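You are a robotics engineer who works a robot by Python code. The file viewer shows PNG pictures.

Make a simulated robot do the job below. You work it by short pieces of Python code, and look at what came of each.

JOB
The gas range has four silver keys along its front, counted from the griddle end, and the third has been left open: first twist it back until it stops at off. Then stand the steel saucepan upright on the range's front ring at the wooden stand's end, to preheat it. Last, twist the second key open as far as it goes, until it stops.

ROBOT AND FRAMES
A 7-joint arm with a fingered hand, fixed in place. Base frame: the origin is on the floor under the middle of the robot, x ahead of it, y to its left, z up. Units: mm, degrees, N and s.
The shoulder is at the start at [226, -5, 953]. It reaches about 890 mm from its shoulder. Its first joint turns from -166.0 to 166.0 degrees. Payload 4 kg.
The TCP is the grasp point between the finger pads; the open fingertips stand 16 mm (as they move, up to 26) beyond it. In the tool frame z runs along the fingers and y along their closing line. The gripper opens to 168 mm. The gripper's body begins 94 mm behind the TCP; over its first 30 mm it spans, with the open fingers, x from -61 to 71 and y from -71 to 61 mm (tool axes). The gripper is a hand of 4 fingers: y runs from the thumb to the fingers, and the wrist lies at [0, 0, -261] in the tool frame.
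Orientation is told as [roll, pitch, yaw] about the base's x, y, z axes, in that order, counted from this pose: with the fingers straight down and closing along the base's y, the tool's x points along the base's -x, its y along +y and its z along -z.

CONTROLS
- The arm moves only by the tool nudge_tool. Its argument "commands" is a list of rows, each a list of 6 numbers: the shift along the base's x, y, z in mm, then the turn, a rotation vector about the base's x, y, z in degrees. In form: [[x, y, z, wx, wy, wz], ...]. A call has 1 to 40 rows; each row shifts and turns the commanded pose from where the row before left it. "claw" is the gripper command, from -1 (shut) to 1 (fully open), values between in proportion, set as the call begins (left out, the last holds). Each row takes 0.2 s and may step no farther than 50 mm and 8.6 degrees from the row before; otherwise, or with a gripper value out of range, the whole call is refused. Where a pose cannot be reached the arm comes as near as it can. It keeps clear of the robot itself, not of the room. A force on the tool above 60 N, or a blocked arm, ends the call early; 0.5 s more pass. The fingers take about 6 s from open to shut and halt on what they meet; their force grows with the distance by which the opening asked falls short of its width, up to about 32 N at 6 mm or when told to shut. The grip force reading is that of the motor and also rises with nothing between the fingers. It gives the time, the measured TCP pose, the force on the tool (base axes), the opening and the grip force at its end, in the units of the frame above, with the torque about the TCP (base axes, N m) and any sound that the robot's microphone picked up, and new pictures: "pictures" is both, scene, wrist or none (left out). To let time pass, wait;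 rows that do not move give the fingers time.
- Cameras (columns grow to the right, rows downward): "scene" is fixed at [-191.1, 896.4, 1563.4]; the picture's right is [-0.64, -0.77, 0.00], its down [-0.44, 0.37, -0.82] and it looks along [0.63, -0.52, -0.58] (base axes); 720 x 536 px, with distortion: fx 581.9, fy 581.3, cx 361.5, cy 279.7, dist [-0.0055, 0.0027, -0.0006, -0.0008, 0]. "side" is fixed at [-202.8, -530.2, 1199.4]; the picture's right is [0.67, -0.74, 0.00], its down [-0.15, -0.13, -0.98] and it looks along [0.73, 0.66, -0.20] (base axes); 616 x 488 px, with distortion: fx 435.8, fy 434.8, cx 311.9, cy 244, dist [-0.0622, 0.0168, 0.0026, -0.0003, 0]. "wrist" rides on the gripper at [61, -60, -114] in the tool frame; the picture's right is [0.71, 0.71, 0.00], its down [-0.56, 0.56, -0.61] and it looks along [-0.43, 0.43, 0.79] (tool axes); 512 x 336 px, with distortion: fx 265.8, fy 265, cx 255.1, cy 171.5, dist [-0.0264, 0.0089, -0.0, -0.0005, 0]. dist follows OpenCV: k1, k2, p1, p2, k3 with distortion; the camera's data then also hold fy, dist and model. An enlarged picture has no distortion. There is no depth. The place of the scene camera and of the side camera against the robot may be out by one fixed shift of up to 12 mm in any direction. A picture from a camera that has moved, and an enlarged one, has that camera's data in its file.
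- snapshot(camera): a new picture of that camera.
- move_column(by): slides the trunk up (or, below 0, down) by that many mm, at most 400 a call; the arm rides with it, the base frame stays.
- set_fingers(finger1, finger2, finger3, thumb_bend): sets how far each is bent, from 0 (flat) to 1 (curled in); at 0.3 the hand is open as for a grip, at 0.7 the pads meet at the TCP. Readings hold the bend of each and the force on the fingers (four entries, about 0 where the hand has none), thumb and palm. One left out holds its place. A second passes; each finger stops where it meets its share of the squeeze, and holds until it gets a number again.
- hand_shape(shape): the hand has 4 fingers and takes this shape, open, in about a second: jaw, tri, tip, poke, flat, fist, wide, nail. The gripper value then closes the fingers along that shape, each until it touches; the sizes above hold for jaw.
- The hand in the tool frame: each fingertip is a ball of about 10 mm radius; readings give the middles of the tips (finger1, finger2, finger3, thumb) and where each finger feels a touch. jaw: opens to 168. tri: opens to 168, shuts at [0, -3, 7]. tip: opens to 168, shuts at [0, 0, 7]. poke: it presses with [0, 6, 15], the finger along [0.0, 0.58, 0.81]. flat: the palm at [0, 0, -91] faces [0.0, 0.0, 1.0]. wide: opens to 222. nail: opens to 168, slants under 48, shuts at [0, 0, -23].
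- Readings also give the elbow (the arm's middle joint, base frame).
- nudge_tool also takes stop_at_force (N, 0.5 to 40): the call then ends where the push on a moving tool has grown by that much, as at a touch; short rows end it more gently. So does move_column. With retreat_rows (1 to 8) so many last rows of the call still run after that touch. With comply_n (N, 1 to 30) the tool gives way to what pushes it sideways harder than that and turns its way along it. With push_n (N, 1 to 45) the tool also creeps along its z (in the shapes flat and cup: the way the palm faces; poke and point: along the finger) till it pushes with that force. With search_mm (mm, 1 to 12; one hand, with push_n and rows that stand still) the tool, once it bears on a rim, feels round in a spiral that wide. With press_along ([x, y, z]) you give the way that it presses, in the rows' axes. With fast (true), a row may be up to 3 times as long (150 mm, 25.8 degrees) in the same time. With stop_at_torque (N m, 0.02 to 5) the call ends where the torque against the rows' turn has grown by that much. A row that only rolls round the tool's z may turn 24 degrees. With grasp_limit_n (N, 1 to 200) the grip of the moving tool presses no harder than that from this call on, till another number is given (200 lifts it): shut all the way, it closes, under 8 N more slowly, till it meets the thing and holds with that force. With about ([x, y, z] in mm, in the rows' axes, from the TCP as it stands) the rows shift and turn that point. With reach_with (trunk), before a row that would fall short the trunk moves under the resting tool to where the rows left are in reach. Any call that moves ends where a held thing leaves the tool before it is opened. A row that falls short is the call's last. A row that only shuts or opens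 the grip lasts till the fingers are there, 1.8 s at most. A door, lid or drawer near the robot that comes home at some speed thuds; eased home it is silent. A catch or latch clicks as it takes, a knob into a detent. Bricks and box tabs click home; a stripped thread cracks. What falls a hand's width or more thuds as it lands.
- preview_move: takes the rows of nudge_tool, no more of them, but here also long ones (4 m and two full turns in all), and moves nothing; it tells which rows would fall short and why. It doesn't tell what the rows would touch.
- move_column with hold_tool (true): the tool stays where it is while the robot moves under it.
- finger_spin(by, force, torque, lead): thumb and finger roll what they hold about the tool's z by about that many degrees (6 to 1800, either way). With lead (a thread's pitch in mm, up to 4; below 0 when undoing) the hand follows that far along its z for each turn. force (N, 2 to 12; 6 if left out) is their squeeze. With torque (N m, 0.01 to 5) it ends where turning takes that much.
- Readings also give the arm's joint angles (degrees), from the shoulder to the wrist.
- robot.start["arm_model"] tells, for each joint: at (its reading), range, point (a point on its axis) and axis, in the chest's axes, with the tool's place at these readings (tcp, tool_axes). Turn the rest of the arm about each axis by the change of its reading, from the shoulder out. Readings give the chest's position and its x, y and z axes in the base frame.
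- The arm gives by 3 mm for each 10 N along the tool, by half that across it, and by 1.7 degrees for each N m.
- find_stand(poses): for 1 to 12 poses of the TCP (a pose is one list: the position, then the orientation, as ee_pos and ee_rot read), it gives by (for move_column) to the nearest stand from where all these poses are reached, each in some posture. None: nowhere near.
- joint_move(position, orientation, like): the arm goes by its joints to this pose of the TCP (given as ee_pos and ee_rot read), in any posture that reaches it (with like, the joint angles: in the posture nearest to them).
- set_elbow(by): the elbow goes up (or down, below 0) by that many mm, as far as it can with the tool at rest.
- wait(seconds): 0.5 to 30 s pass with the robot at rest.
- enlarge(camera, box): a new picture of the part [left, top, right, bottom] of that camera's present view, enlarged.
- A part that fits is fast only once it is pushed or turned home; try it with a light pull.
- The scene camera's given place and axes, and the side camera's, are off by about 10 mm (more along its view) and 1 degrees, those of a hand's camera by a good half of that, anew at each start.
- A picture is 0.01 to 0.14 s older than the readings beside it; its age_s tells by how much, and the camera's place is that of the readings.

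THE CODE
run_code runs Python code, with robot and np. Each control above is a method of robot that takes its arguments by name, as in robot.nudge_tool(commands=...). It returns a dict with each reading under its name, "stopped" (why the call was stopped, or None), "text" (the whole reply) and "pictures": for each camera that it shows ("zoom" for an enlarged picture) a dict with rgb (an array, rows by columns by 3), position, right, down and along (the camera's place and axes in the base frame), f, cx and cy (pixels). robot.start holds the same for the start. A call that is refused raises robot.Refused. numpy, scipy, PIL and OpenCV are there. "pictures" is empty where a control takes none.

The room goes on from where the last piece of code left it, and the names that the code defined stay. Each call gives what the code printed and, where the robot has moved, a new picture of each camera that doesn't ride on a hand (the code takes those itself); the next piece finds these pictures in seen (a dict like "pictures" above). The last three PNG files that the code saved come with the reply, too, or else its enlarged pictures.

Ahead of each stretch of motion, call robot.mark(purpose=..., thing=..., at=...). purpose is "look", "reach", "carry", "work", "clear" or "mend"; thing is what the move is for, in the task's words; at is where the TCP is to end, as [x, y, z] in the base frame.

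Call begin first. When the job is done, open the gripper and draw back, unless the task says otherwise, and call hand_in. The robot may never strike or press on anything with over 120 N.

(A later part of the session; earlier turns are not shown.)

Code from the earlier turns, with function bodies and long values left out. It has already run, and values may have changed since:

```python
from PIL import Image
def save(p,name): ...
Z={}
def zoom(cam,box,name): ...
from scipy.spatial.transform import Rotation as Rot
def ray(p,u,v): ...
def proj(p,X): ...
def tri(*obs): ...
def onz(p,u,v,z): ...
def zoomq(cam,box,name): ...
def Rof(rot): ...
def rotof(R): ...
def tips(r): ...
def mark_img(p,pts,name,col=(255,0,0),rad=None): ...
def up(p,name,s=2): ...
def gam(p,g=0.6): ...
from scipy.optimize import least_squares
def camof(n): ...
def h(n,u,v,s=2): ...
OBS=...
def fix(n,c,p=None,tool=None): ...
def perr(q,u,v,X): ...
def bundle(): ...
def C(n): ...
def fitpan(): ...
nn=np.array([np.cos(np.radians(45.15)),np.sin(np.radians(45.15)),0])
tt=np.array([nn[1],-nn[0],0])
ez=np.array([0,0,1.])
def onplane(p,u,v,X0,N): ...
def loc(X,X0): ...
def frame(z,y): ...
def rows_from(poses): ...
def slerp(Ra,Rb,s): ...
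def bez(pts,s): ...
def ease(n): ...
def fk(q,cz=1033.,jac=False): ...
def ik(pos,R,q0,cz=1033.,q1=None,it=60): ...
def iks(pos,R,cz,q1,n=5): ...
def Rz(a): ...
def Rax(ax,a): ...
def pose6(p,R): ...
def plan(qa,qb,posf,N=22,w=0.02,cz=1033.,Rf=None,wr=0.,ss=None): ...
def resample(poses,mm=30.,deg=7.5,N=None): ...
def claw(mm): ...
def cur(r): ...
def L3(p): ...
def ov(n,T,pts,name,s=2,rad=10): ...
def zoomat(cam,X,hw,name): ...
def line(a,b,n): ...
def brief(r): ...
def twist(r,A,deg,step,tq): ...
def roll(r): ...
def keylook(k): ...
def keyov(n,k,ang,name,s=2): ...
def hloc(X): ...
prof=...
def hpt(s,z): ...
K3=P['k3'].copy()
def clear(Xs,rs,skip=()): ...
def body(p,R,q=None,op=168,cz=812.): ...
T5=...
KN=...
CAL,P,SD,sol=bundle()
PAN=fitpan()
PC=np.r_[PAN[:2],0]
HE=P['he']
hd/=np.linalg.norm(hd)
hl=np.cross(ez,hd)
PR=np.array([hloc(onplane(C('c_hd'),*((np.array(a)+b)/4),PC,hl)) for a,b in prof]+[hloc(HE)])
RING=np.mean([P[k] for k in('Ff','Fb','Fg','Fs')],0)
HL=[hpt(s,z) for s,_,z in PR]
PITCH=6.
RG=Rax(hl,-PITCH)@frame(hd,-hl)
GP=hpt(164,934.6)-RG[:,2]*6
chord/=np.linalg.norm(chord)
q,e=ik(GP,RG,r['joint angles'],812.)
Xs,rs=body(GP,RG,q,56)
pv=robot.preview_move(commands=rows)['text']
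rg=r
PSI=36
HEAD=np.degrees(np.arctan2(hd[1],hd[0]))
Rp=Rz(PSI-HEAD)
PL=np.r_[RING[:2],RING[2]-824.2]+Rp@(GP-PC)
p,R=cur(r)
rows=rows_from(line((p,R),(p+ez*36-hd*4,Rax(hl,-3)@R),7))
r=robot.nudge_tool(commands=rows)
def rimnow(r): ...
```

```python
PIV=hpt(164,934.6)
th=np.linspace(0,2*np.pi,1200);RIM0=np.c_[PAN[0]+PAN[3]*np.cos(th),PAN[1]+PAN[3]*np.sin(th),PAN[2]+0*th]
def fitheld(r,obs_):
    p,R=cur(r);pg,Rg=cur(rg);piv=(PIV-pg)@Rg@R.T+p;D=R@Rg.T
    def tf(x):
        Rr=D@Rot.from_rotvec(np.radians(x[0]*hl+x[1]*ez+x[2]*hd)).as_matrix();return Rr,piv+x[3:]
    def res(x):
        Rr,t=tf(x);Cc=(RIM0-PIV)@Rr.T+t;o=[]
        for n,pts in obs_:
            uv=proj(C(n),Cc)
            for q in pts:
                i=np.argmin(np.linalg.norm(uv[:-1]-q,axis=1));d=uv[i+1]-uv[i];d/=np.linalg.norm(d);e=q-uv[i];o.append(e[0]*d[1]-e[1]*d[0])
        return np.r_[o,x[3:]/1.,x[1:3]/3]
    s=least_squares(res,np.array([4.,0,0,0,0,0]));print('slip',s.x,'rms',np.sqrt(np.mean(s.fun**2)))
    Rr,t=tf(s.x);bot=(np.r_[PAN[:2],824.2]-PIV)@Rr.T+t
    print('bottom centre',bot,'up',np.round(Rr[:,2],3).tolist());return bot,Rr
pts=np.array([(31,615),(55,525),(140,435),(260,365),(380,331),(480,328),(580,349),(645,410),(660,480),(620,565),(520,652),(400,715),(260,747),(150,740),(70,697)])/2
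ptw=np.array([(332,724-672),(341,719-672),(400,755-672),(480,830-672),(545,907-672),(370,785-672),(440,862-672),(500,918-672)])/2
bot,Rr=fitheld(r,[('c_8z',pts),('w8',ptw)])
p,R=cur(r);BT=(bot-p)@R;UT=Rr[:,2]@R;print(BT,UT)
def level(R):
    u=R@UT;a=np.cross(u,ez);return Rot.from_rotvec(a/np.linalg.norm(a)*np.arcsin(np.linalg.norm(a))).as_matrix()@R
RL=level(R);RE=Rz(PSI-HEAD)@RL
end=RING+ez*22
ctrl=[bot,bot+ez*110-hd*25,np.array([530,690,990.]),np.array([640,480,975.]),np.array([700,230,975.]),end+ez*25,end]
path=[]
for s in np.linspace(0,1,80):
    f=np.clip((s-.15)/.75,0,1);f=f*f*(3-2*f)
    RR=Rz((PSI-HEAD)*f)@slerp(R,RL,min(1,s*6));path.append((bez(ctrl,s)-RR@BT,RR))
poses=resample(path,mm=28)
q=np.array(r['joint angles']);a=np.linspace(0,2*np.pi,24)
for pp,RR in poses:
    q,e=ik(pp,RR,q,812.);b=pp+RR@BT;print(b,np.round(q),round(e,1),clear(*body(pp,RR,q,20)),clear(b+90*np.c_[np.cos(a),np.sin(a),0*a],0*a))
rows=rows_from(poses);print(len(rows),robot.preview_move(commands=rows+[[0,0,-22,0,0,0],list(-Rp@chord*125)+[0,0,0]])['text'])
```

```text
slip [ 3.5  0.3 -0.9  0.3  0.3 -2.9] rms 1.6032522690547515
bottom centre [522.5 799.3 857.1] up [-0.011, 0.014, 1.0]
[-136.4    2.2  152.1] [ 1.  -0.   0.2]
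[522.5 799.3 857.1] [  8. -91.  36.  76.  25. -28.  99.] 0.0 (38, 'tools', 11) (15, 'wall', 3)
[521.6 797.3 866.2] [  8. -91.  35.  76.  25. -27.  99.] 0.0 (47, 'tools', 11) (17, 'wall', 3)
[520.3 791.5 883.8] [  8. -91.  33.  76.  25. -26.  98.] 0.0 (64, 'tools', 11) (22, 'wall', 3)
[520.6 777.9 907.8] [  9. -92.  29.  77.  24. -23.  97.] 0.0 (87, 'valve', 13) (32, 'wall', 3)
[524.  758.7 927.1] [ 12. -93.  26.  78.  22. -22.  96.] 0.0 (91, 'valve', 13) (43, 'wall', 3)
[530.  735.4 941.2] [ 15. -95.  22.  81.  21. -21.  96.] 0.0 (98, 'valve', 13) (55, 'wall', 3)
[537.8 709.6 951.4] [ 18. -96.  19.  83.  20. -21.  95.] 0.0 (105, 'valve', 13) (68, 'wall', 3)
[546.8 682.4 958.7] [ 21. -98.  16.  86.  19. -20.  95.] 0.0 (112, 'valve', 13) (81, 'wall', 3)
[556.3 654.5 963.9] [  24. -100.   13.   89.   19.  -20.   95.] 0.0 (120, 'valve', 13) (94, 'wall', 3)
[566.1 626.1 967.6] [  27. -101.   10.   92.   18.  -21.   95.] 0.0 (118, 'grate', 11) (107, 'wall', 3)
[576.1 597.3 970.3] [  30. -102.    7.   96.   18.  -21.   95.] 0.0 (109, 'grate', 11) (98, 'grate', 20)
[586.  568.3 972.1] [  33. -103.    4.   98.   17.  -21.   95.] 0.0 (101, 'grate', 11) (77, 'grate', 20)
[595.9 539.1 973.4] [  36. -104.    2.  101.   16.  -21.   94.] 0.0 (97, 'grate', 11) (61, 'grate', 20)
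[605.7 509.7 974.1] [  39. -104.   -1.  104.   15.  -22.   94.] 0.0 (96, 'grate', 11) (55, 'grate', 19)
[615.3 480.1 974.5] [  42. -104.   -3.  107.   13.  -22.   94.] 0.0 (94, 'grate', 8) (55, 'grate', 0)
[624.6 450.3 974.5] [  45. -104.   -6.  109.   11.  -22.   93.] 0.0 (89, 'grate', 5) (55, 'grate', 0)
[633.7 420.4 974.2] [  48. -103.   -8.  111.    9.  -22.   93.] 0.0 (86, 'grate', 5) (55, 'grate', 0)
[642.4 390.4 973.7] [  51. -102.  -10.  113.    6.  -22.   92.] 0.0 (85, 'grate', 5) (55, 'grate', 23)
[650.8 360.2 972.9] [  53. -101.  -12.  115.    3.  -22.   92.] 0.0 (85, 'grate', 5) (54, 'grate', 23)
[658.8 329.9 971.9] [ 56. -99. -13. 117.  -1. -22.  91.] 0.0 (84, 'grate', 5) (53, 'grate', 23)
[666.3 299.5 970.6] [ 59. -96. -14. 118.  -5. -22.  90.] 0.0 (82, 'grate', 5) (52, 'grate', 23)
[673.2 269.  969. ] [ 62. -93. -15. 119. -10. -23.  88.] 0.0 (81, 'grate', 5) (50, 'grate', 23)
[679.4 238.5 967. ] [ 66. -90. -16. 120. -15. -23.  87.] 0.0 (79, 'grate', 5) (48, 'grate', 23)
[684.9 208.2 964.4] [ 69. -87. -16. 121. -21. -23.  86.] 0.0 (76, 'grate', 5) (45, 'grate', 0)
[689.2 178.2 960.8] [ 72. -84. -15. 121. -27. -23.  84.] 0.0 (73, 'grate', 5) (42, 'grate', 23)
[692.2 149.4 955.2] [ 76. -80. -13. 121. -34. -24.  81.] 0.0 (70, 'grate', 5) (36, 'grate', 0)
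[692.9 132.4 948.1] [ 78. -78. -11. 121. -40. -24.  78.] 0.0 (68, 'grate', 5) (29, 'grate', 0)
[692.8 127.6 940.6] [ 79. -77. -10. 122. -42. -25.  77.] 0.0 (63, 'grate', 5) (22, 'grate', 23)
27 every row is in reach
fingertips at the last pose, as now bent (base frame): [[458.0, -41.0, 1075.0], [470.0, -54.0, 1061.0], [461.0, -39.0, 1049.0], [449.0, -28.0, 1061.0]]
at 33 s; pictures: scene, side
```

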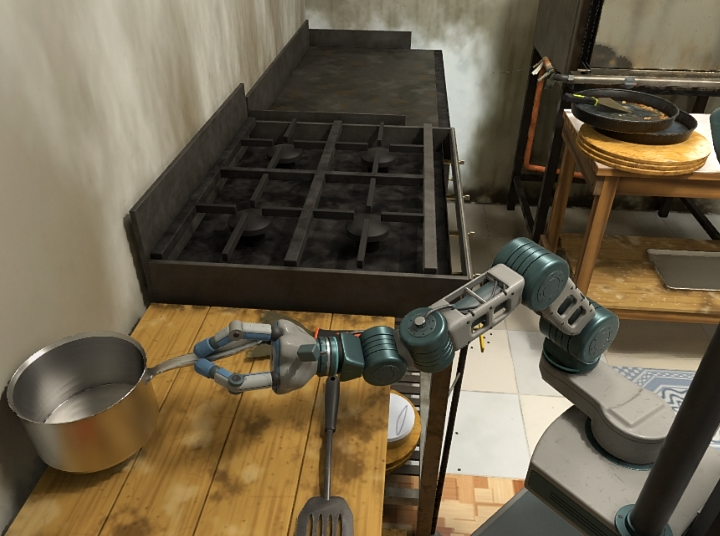

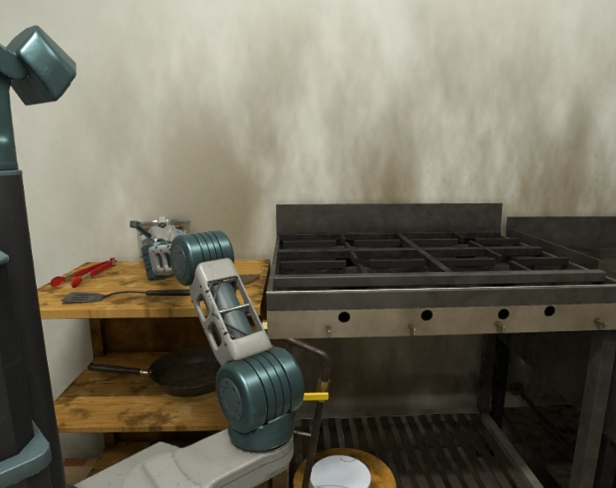

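```python
robot.mark(purpose='carry',thing='steel saucepan',at=L3(poses[-1][0]-ez*22))
r=robot.nudge_tool(commands=rows);brief(r)
def held(r):
    p,R=cur(r);b=p+R@BT;u=R@UT;e1=np.cross(u,nn);e1/=np.linalg.norm(e1);e2=np.cross(u,e1);a=np.linspace(0,2*np.pi,25)[:-1]
    c=np.outer(np.cos(a),e1)+np.outer(np.sin(a),e2);return np.vstack([b+u*111.2+c*PAN[3],b+c*80])
Z['w9']=robot.snapshot(camera='wrist')['pictures']['wrist']
Image.fromarray(np.vstack([Z['w8']['rgb'],Z['w9']['rgb']])).resize((1024,1344),Image.BICUBIC).save('a.png')
zoomat('scene',RING+ez*60,95,'c_9z');ov('c_9z',tips(r),held(r),'b.png',2)
zoomat('side',RING+ez*60,80,'s_9z');ov('s_9z',tips(r),held(r),'c.png',2)
```

```text
{'clock': 38.8, 'stopped': None, 'ee_pos': [554.3, 25.7, 1051.4], 'ee_rot': [-170.3, 80.8, 45.6], 'force': [0.1, -0.7, -5.5], 'wrist_torque': [-0.54, 0.7, 0.0], 'opening': 18.3, 'grip_force': 32.1, 'finger forces': [35.1, 32.7, 31.9, 0.1, 27.2, 0.0], 'fingertips': [[14.2, 0.2, 6.1], [0.4, 17.7, 5.4], [-12.5, -0.3, 5.3], [0.4, -16.1, 4.1]], 'joint angles': [76.0, -72.4, -11.7, 123.6, -43.9, -25.6, 76.4]}
   bend: [0.68, 0.66, 0.69, 0.65]
   touch: [[9.3, 0.9, 4.8], [-0.3, 11.5, 5.1], [-5.9, 0.5, 7.0], [-0.1, -10.2, 4.1]]
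   joints allow a turn about the tool's z of: [90.0, -250.0]
   chest position: [0.7, 0.2, 812.5]
at 39 s; pictures: scene, side, a.png, b.png, c.png
```

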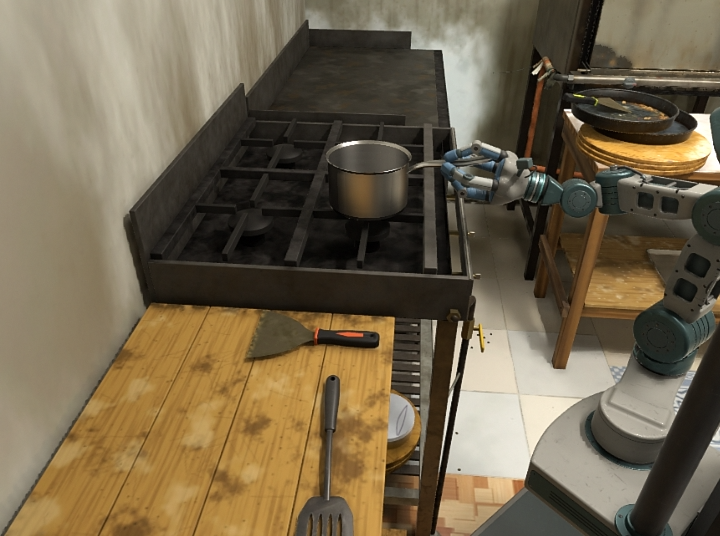

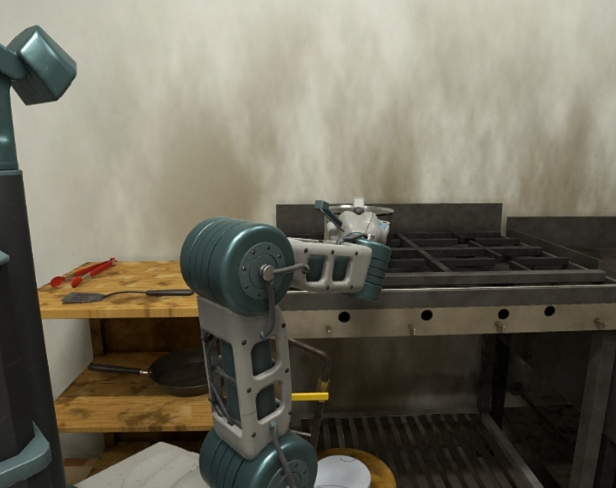

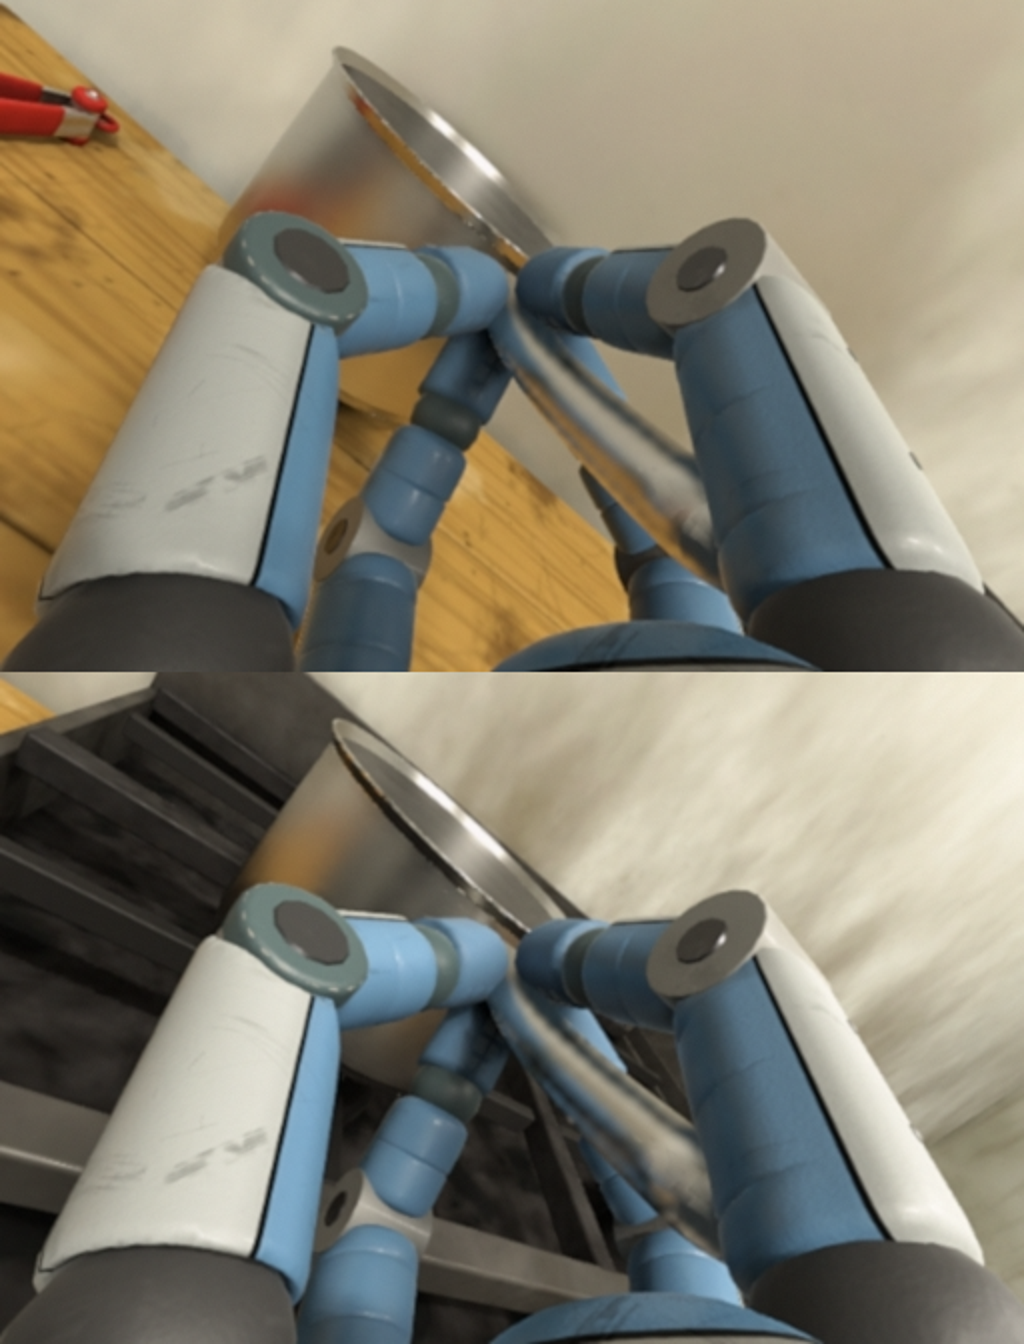

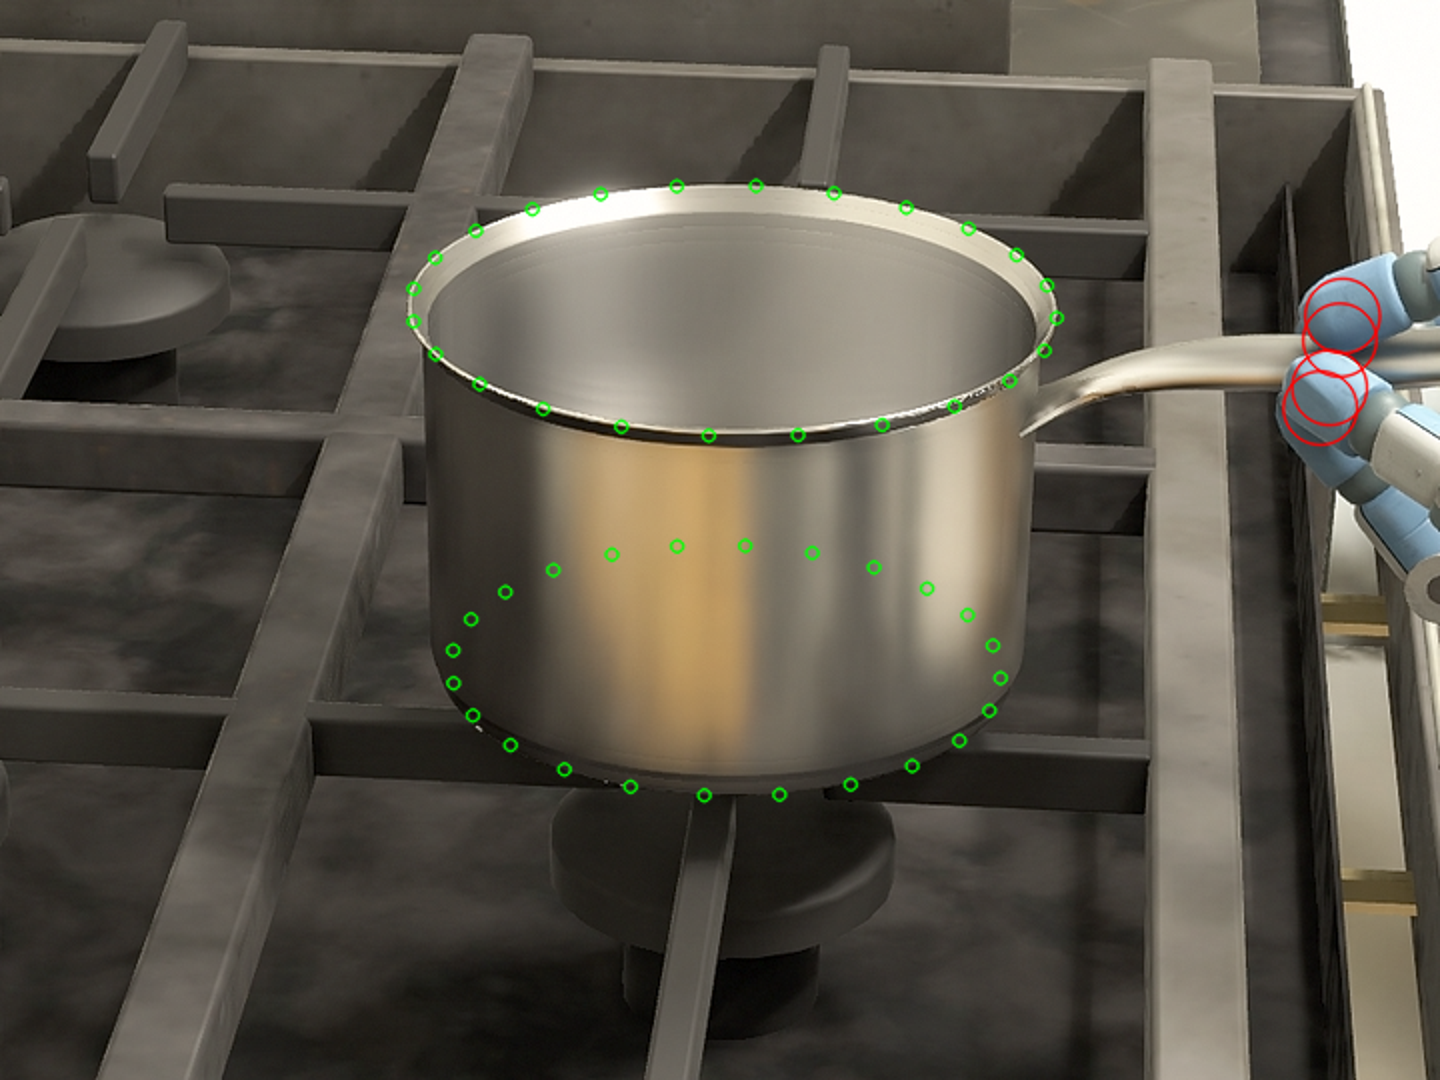

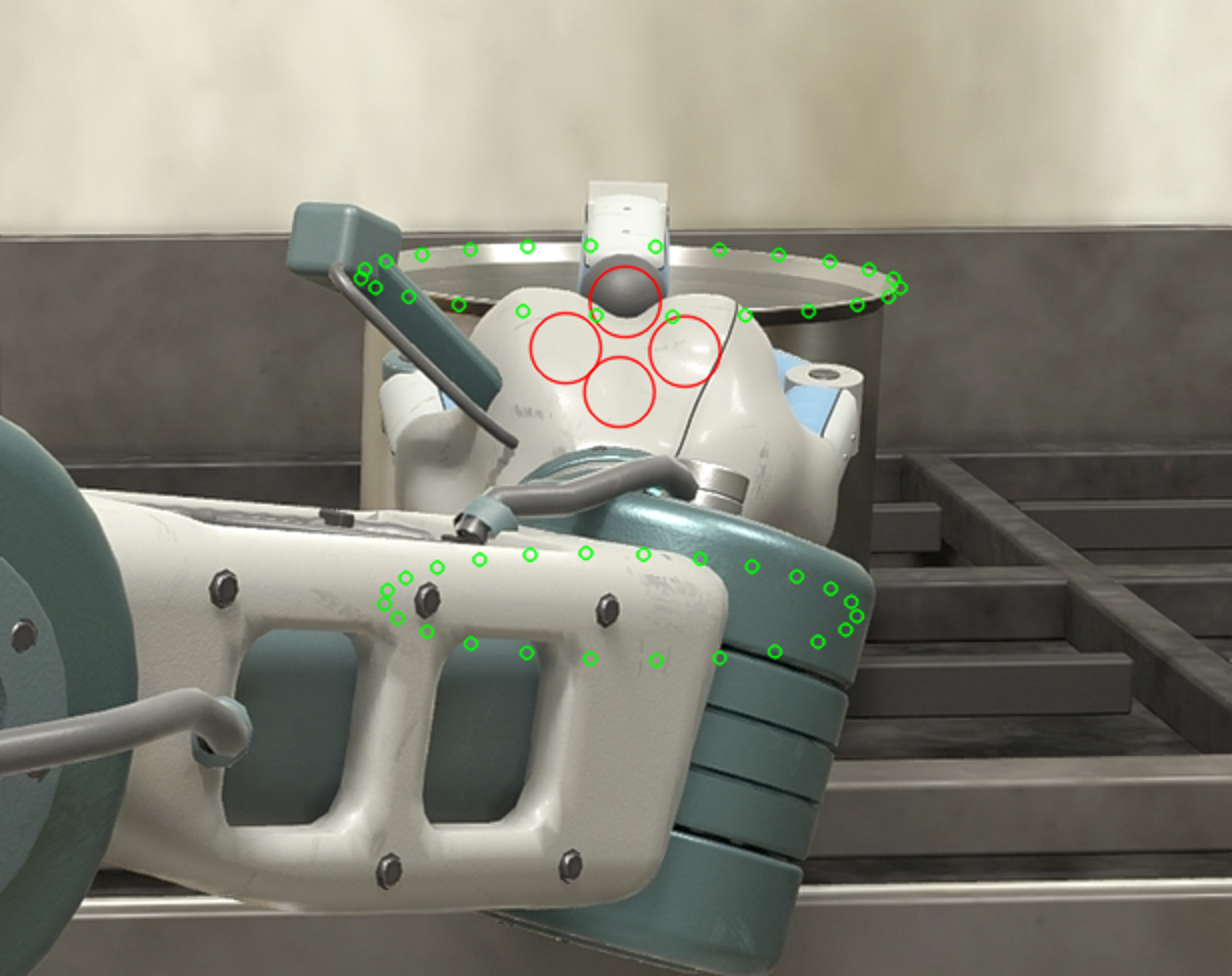

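```python
p,R=cur(r);b=p+R@BT;d=RING-b;print(b,d,np.round(R@UT,3).tolist())
dz=-d[2]
rows=[[d[0]/3,d[1]/3,-(dz-7)/3,0,0,0]]*3+[[0,0,-3,0,0,0],[0,0,-2,0,0,0]]+[[0,0,-1.2,0,0,0]]*5
r=robot.nudge_tool(commands=[[float(x) for x in a] for a in rows],stop_at_force=4.5);brief(r)
p,R=cur(r);print(p+R@BT,np.round(R@UT,3).tolist())
zoomat('scene',RING+ez*60-nn*70,110,'c_10z');ov('c_10z',tips(r),held(r),'b.png',2)
```

```text
[692.7 127.3 940.7] [  0.1   0.3 -22.1] [0.003, -0.012, 1.0]
{'clock': 41.3, 'stopped': None, 'ee_pos': [553.8, 27.1, 1027.4], 'ee_rot': [-172.8, 80.2, 43.1], 'force': [-0.9, -0.3, -3.9], 'wrist_torque': [-0.46, 0.5, 0.01], 'opening': 18.6, 'grip_force': 32.4, 'finger forces': [34.8, 33.3, 30.8, 0.0, 27.6, 0.1], 'fingertips': [[14.2, 0.2, 6.1], [0.4, 17.7, 5.4], [-12.5, -0.3, 5.3], [0.4, -16.1, 4.1]], 'joint angles': [76.4, -72.7, -9.2, 127.5, -46.6, -30.5, 70.7]}
   bend: [0.68, 0.66, 0.69, 0.65]
   touch: [[9.6, 0.0, 3.9], [0.1, 12.1, 4.7], [-6.1, 0.8, 6.8], [0.0, -9.6, 4.7]]
   joints allow a turn about the tool's z of: [100.0, -240.0]
   chest position: [0.5, 0.2, 812.5]
[693.6 128.9 918.7] [-0.009, -0.014, 1.0]
at 41 s; pictures: scene, side, b.png
```

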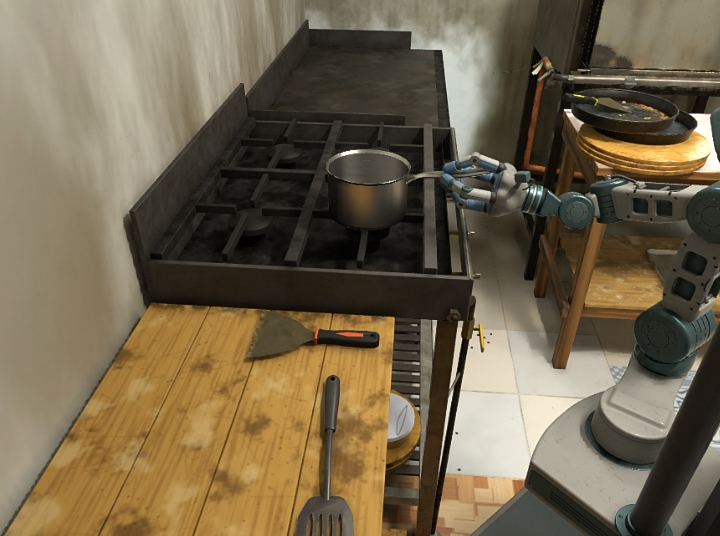

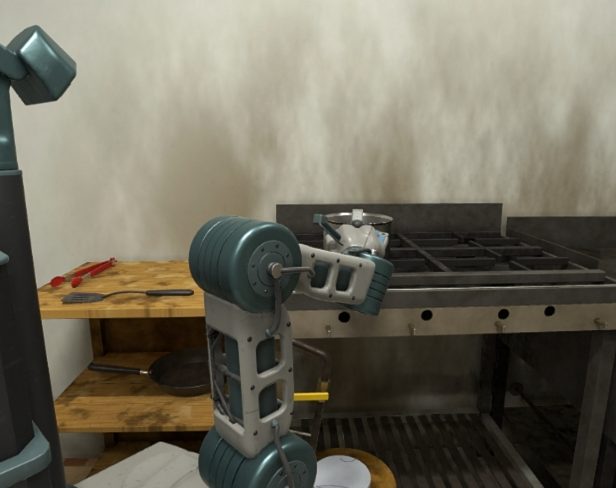

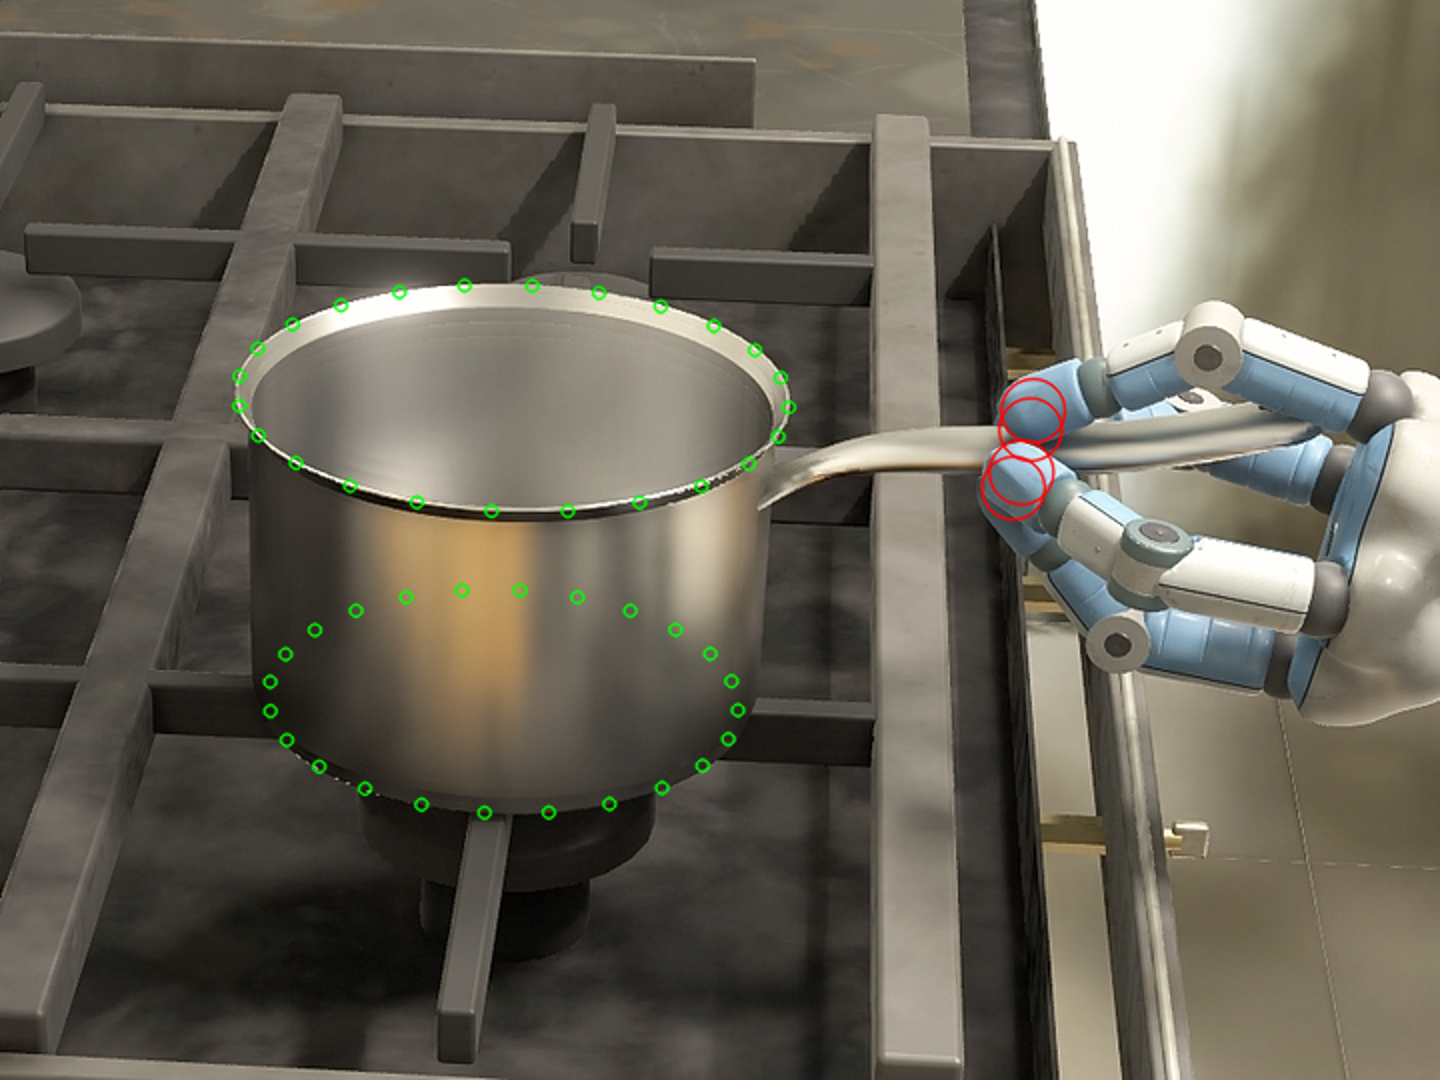

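```python
hd2=Rp@hd;hl2=Rp@hl
r=robot.nudge_tool(commands=[[0,0,-0.2]+list(map(float,hl2*0.9))]*3);brief(r)
p,R=cur(r)
OUT=(p-Rp@chord*122,R)
R2=Rz(-6)@frame(nn,tt);R2p=Rz(-10)@frame(nn,tt)
G2=P['k2']+nn*5.5-R2[:,2]*6.5
PRE2=G2-nn*42
def tokey(a):
    ctrl=[a[0],a[0]+tt*110-nn*10,PRE2-nn*25+ez*90-tt*50,PRE2]
    return resample([(bez(ctrl,s),slerp(a[1],R2p,s)) for s in np.linspace(0,1,50)],mm=24)
poses=line((p,R),OUT,7)+tokey(OUT)[1:]
q=np.array(r['joint angles'])
for pp,RR in poses+[(G2,R2)]:
    q,e=ik(pp,RR,q,812.);print(loc(pp,K3),np.round(q),round(e,1),clear(*body(pp,RR,q,50)),clear(pp+np.array([[125,0,-12],[-125,0,-12]])@RR.T,[12,12]))
rows=rows_from(poses+[(G2,R2),(G2,Rax(R2[:,2],-102)@R2)]);print(len(rows),robot.preview_move(commands=rows)['text'])
print('handle end',loc(np.r_[RING[:2],0]-hd2*257+ez*1051,K3))
```

```text
{'clock': 42.4, 'stopped': None, 'ee_pos': [553.1, 28.1, 1026.9], 'ee_rot': [-172.9, 82.5, 43.0], 'force': [1.2, -0.2, -2.3], 'wrist_torque': [-0.16, 0.07, 0.04], 'opening': 18.3, 'grip_force': 31.7, 'finger forces': [31.1, 33.4, 28.2, 0.0, 26.8, 0.0], 'fingertips': [[14.2, 0.2, 6.1], [0.4, 17.7, 5.4], [-12.5, -0.3, 5.3], [0.5, -16.5, 5.1]], 'joint angles': [76.2, -72.4, -10.5, 126.3, -45.2, -26.7, 72.8]}
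   bend: [0.68, 0.66, 0.7, 0.65]
   touch: [[8.9, 1.4, 3.2], [0.1, 11.5, 5.2], [-5.9, 1.1, 7.6], [0.2, -9.9, 4.7]]
   joints allow a turn about the tool's z of: [100.0, -240.0]
   chest position: [0.4, 0.2, 812.5]
[  84.7 -113.5 1026.9] [ 76. -73. -11. 126. -45. -27.  73.] 0.0 (39, 'grate', 5) (-11, 'grate', 1)
[  76.9 -114.8 1028.9] [ 77. -72. -11. 127. -46. -26.  73.] 0.0 (46, 'grate', 5) (-3, 'grate', 1)
[  61.3 -117.3 1032.8] [ 80. -72. -13. 128. -48. -25.  73.] 0.0 (58, 'range', 5) (5, 'range', 1)
[  37.9 -121.1 1038.6] [ 83. -72. -15. 128. -52. -23.  72.] 0.0 (70, 'range', 5) (11, 'range', 1)
[  14.5 -124.8 1044.5] [ 87. -71. -16. 129. -57. -21.  72.] 0.0 (86, 'range', 5) (22, 'range', 1)
[  -8.9 -128.6 1050.3] [ 91. -69. -17. 128. -62. -18.  72.] 0.0 (105, 'range', 5) (41, 'range', 1)
[ -24.5 -131.1 1054.3] [ 94. -69. -17. 128. -65. -17.  72.] 0.0 (118, 'range', 5) (56, 'range', 1)
[ -32.3 -132.4 1056.2] [ 95. -68. -18. 128. -67. -16.  72.] 0.0 (125, 'range', 5) (64, 'range', 1)
[ -33.  -124.7 1056. ] [ 95. -67. -16. 127. -68. -16.  72.] 0.0 (126, 'range', 5) (64, 'range', 1)
[ -34.5 -109.6 1054.4] [ 95. -65. -13. 124. -70. -15.  71.] 0.0 (126, 'range', 5) (65, 'range', 1)
[ -36.8  -87.3 1049.6] [ 95. -63.  -8. 121. -72. -14.  69.] 0.0 (125, 'range', 5) (66, 'range', 1)
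[ -39.2  -65.5 1042.6] [ 95. -60.  -4. 118. -74. -13.  68.] 0.0 (122, 'range', 1) (66, 'range', 1)
[ -41.5  -44.4 1033.9] [ 94. -58.   1. 115. -76. -13.  66.] 0.0 (116, 'range', 1) (67, 'range', 1)
[ -43.7  -23.8 1023.9] [ 94. -56.   5. 112. -77. -12.  65.] 0.0 (109, 'range', 1) (65, 'keys', 1)
[ -45.8   -3.8 1012.9] [ 93. -54.   9. 109. -78. -12.  63.] 0.0 (101, 'range', 1) (58, 'keys', 1)
[ -47.8   15.7 1000.9] [ 92. -52.  14. 106. -79. -11.  62.] 0.0 (93, 'range', 1) (52, 'keys', 1)
[-49.5  34.7 988.2] [ 91. -50.  18. 102. -80. -10.  61.] 0.0 (86, 'range', 1) (47, 'keys', 1)
[-51.1  53.2 974.7] [ 90. -49.  22.  99. -81. -10.  60.] 0.0 (79, 'range', 1) (44, 'keys', 1)
[-52.3  71.3 960.6] [ 89. -47.  26.  96. -81.  -9.  59.] 0.0 (73, 'range', 1) (45, 'keys', 1)
[-53.3  88.9 945.8] [ 88. -45.  30.  92. -82.  -9.  58.] 0.0 (69, 'range', 1) (47, 'keys', 1)
[-53.9 106.  930.5] [ 86. -43.  34.  89. -82.  -8.  58.] 0.0 (63, 'keys', 1) (49, 'keys', 1)
[-54.  122.6 914.6] [ 85. -41.  38.  85. -82.  -8.  57.] 0.0 (51, 'keys', 1) (54, 'keys', 1)
[-53.7 138.6 898.2] [ 83. -38.  42.  81. -83.  -7.  57.] 0.0 (40, 'keys', 1) (63, 'keys', 1)
[-52.7 153.9 881.1] [ 81. -36.  46.  77. -83.  -6.  57.] 0.0 (32, 'keys', 1) (73, 'keys', 1)
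[-50.9 168.4 863.4] [ 79. -34.  51.  73. -83.  -6.  57.] 0.0 (29, 'keys', 1) (85, 'range', 1)
[-48.  181.8 845. ] [ 77. -32.  55.  69. -83.  -5.  57.] 0.0 (23, 'keys', 3) (83, 'range', 1)
[-45.3 189.9 832.3] [ 76. -30.  57.  66. -83.  -5.  57.] 0.0 (18, 'keys', 3) (81, 'range', 1)
[-43.6 193.7 825.8] [ 75. -29.  59.  65. -82.  -5.  57.] 0.0 (17, 'keys', 3) (79, 'range', 1)
[ -1.6 193.7 825.8] [ 69. -26.  63.  56. -83.  -4.  62.] 0.0 (-12, 'keys', 2) (38, 'range', 1)
29 every row is in reach
fingertips at the last pose, as now bent (base frame): [[706.0, -235.0, 822.0], [712.0, -243.0, 842.0], [721.0, -256.0, 827.0], [716.0, -249.0, 809.0]]
handle end [   0.  -125.5 1051. ]
at 42 s; pictures: scene, side
```

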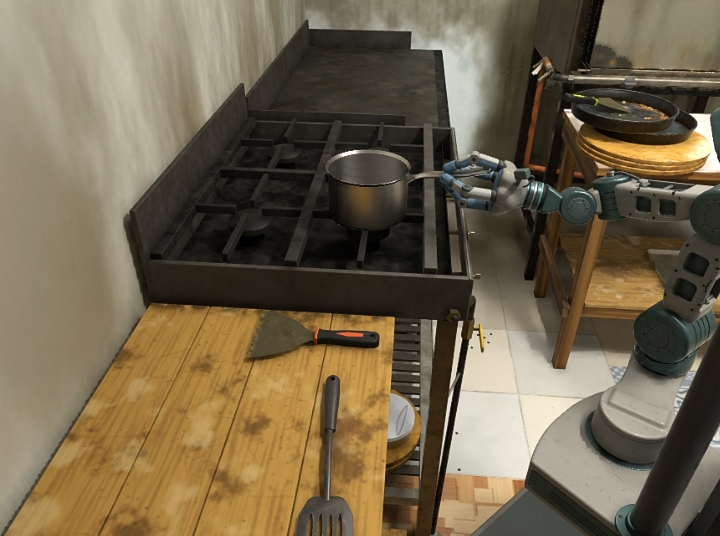

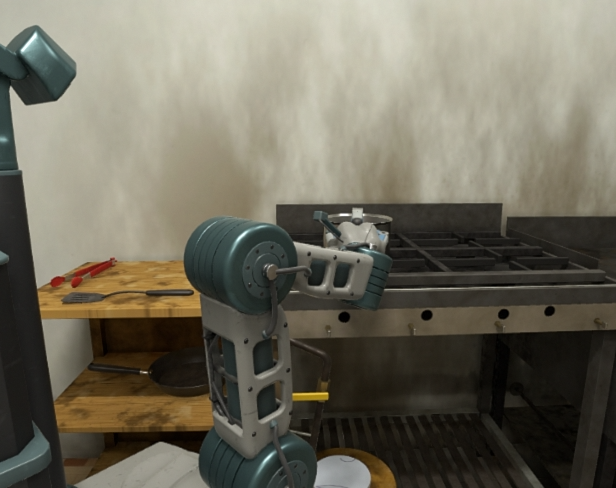

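```python
p,R=cur(r);p=p-ez*0.8
o1=p-Rp@chord*105;o2=p-Rp@chord*140;MID=o2+tt*110-ez*25-nn*3
path=[(p+(o1-p)*s,R) for s in np.linspace(0,1,10)]+[(bez([o1,o2,o2+tt*20,MID],s),slerp(R,R2p,.3*s)) for s in np.linspace(0,1,20)[1:]]
poses=resample(path,mm=24)
rows=rows_from(poses);pv=robot.preview_move(commands=rows)['text'];print(pv);print([loc(a,K3).round().tolist() for a,_ in poses])
if pv.startswith('every'):
    robot.mark(purpose='clear',thing='steel saucepan',at=L3(MID))
    r=robot.nudge_tool(commands=[[0,0,-0.8,0,0,0]]+[[0]*6]*4,claw=claw(60));brief(r)
    if r['opening']>40 and max(r['finger forces'])<1:
        r=robot.nudge_tool(commands=rows);brief(r)
    zoomat('scene',RING+ez*60-nn*70,110,'c_11z')
    a=np.linspace(0,2*np.pi,25)[:-1];cc=np.c_[np.cos(a),np.sin(a),0*a];IDEAL=np.vstack([RING+ez*111.2+cc*PAN[3],RING+cc*80])
    ov('c_11z',tips(r),IDEAL,'b.png',2)
```

```text
every row is in reach
fingertips at the last pose, as now bent (base frame): [[523.0, -128.0, 1048.0], [535.0, -142.0, 1034.0], [524.0, -128.0, 1022.0], [514.0, -115.0, 1035.0]]
[[85.0, -114.0, 1026.0], [77.0, -115.0, 1028.0], [62.0, -117.0, 1032.0], [40.0, -121.0, 1037.0], [17.0, -124.0, 1043.0], [-5.0, -128.0, 1049.0], [-28.0, -130.0, 1054.0], [-45.0, -116.0, 1056.0], [-49.0, -93.0, 1052.0], [-51.0, -71.0, 1047.0], [-52.0, -48.0, 1041.0], [-52.0, -33.0, 1037.0], [-53.0, -25.0, 1035.0]]
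{'clock': 44.9, 'stopped': None, 'ee_pos': [553.3, 29.1, 1026.8], 'ee_rot': [-169.9, 83.4, 46.1], 'force': [-0.7, 0.2, -0.4], 'wrist_torque': [0.02, 0.02, 0.04], 'opening': 61.0, 'grip_force': 0.0, 'finger forces': [0.0, 0.0, 0.1, 0.0, 0.1, 0.0], 'fingertips': [[40.2, -0.4, 6.3], [0.1, 38.3, 5.7], [-39.4, 0.0, 6.6], [0.8, -38.7, 6.1]], 'joint angles': [75.9, -72.6, -11.1, 126.3, -44.1, -25.4, 73.8]}
   mean force: [0.13, -0.06, -0.13]
   bend: [0.56, 0.56, 0.56, 0.55]
   joints allow a turn about the tool's z of: [100.0, -240.0]
   chest position: [0.3, 0.2, 812.5]
{'clock': 47.7, 'stopped': None, 'ee_pos': [519.9, -132.2, 1033.0], 'ee_rot': [-171.7, 85.6, 44.1], 'force': [-0.3, 0.7, -0.1], 'wrist_torque': [0.0, 0.02, 0.01], 'opening': 61.0, 'grip_force': 0.0, 'finger forces': [0.1, 0.0, 0.0, 0.0, 0.0, 0.0], 'fingertips': [[40.2, -0.4, 6.3], [0.1, 38.3, 5.7], [-39.4, 0.0, 6.6], [0.8, -38.7, 6.1]], 'joint angles': [95.8, -57.0, 4.9, 108.4, -77.5, -10.1, 67.9]}
   bend: [0.56, 0.56, 0.56, 0.55]
   joints allow a turn about the tool's z of: [100.0, -240.0]
   chest position: [0.7, -0.6, 811.3]
at 48 s; pictures: scene, side, b.png
```

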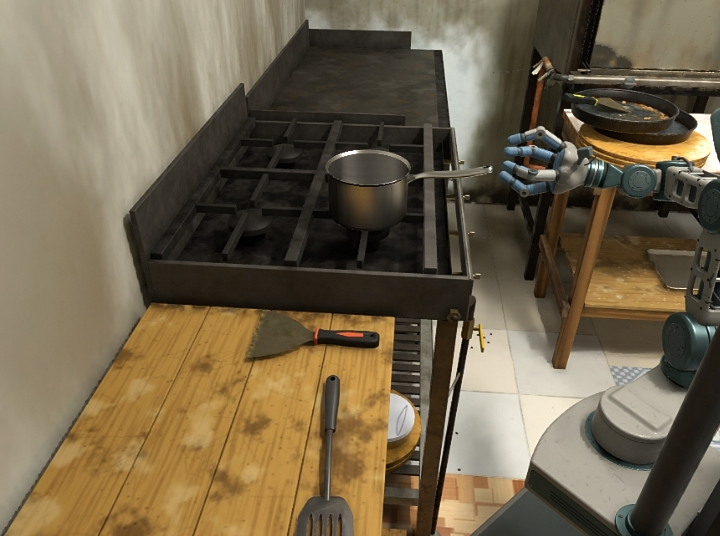

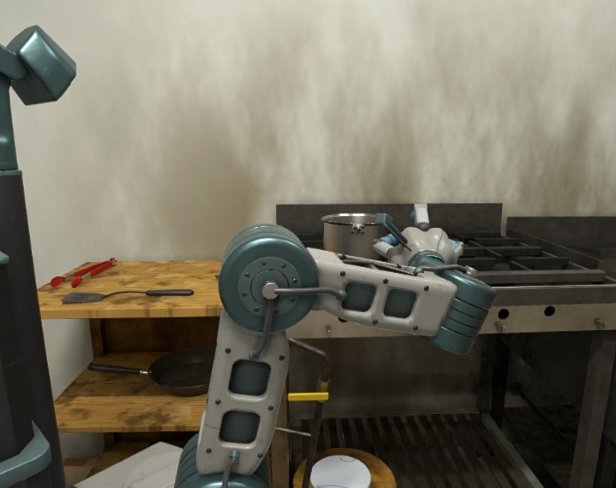

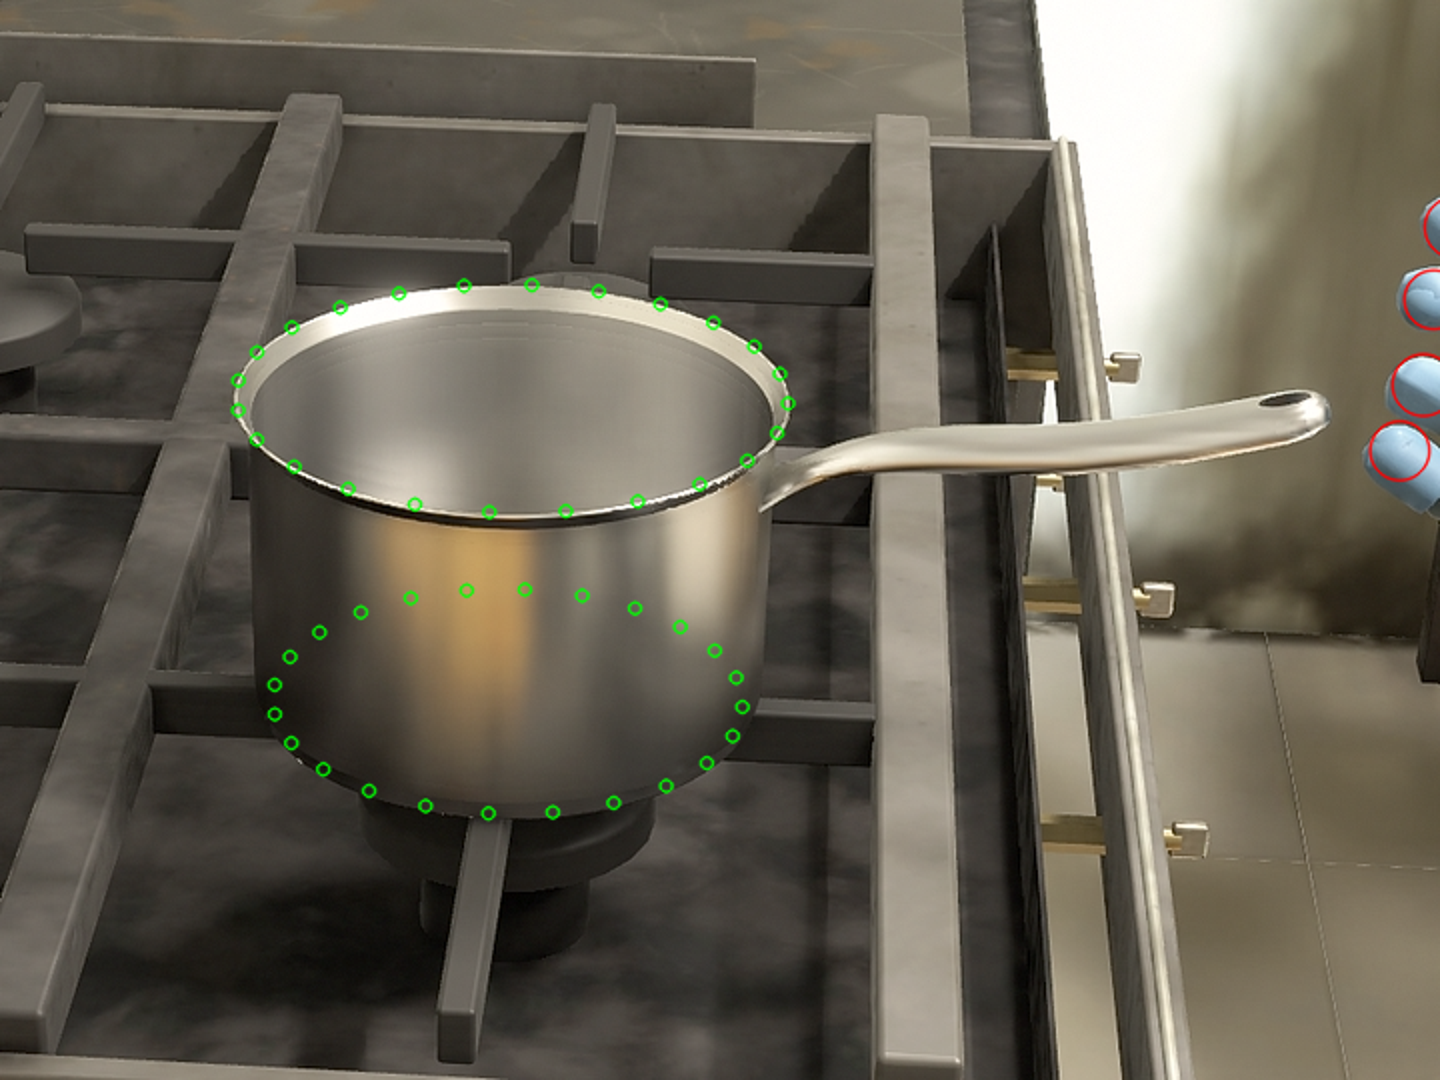

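```python
p,R=cur(r)
ctrl=[p,p+tt*80-ez*25-nn*3,PRE2-nn*20+ez*60-tt*35,PRE2]
poses=resample([(bez(ctrl,s),slerp(R,R2p,s)) for s in np.linspace(0,1,50)],mm=19)
rows=rows_from(poses)
pv=robot.preview_move(commands=rows_from(poses+[(G2,R2),(G2,Rax(R2[:,2],-102)@R2)]))['text'];print(len(rows),pv)
if pv.startswith('every'):
    robot.mark(purpose='reach',thing='second key',at=L3(G2))
    r=robot.hand_shape(shape='tip')
    r=robot.nudge_tool(commands=rows,claw=claw(34));brief(r)
    keylook('k2');keyov('w_z','k2',0,'b.png');zoomat('scene',P['k2']-nn*25,36,'c_12z');ov('c_12z',tips(r),[P['k2']],'c.png',1)
```

```text
19 every row is in reach
fingertips at the last pose, as now bent (base frame): [[689.0, -214.0, 818.0], [709.0, -239.0, 864.0], [739.0, -275.0, 834.0], [719.0, -251.0, 788.0]]
{'clock': 52.9, 'stopped': None, 'ee_pos': [679.7, -278.1, 826.6], 'ee_rot': [158.6, 89.7, 13.3], 'force': [0.3, 0.4, -0.2], 'wrist_torque': [0.0, -0.01, 0.02], 'opening': 34.7, 'grip_force': 0.1, 'finger forces': [0.0, 0.0, 0.1, 0.0, 0.0, 0.0], 'fingertips': [[124.2, -0.6, -13.8], [0.5, 25.8, 6.0], [-125.0, 0.0, -12.9], [-0.5, -25.6, 6.3]], 'joint angles': [76.2, -30.8, 58.3, 65.2, -82.0, -5.5, 56.8]}
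   bend: [0.04, 0.62, 0.04, 0.62]
   joints allow a turn about the tool's z of: [110.0, -260.0]
   chest position: [0.8, 0.7, 811.2]
at 53 s; pictures: scene, side, b.png, c.png
```

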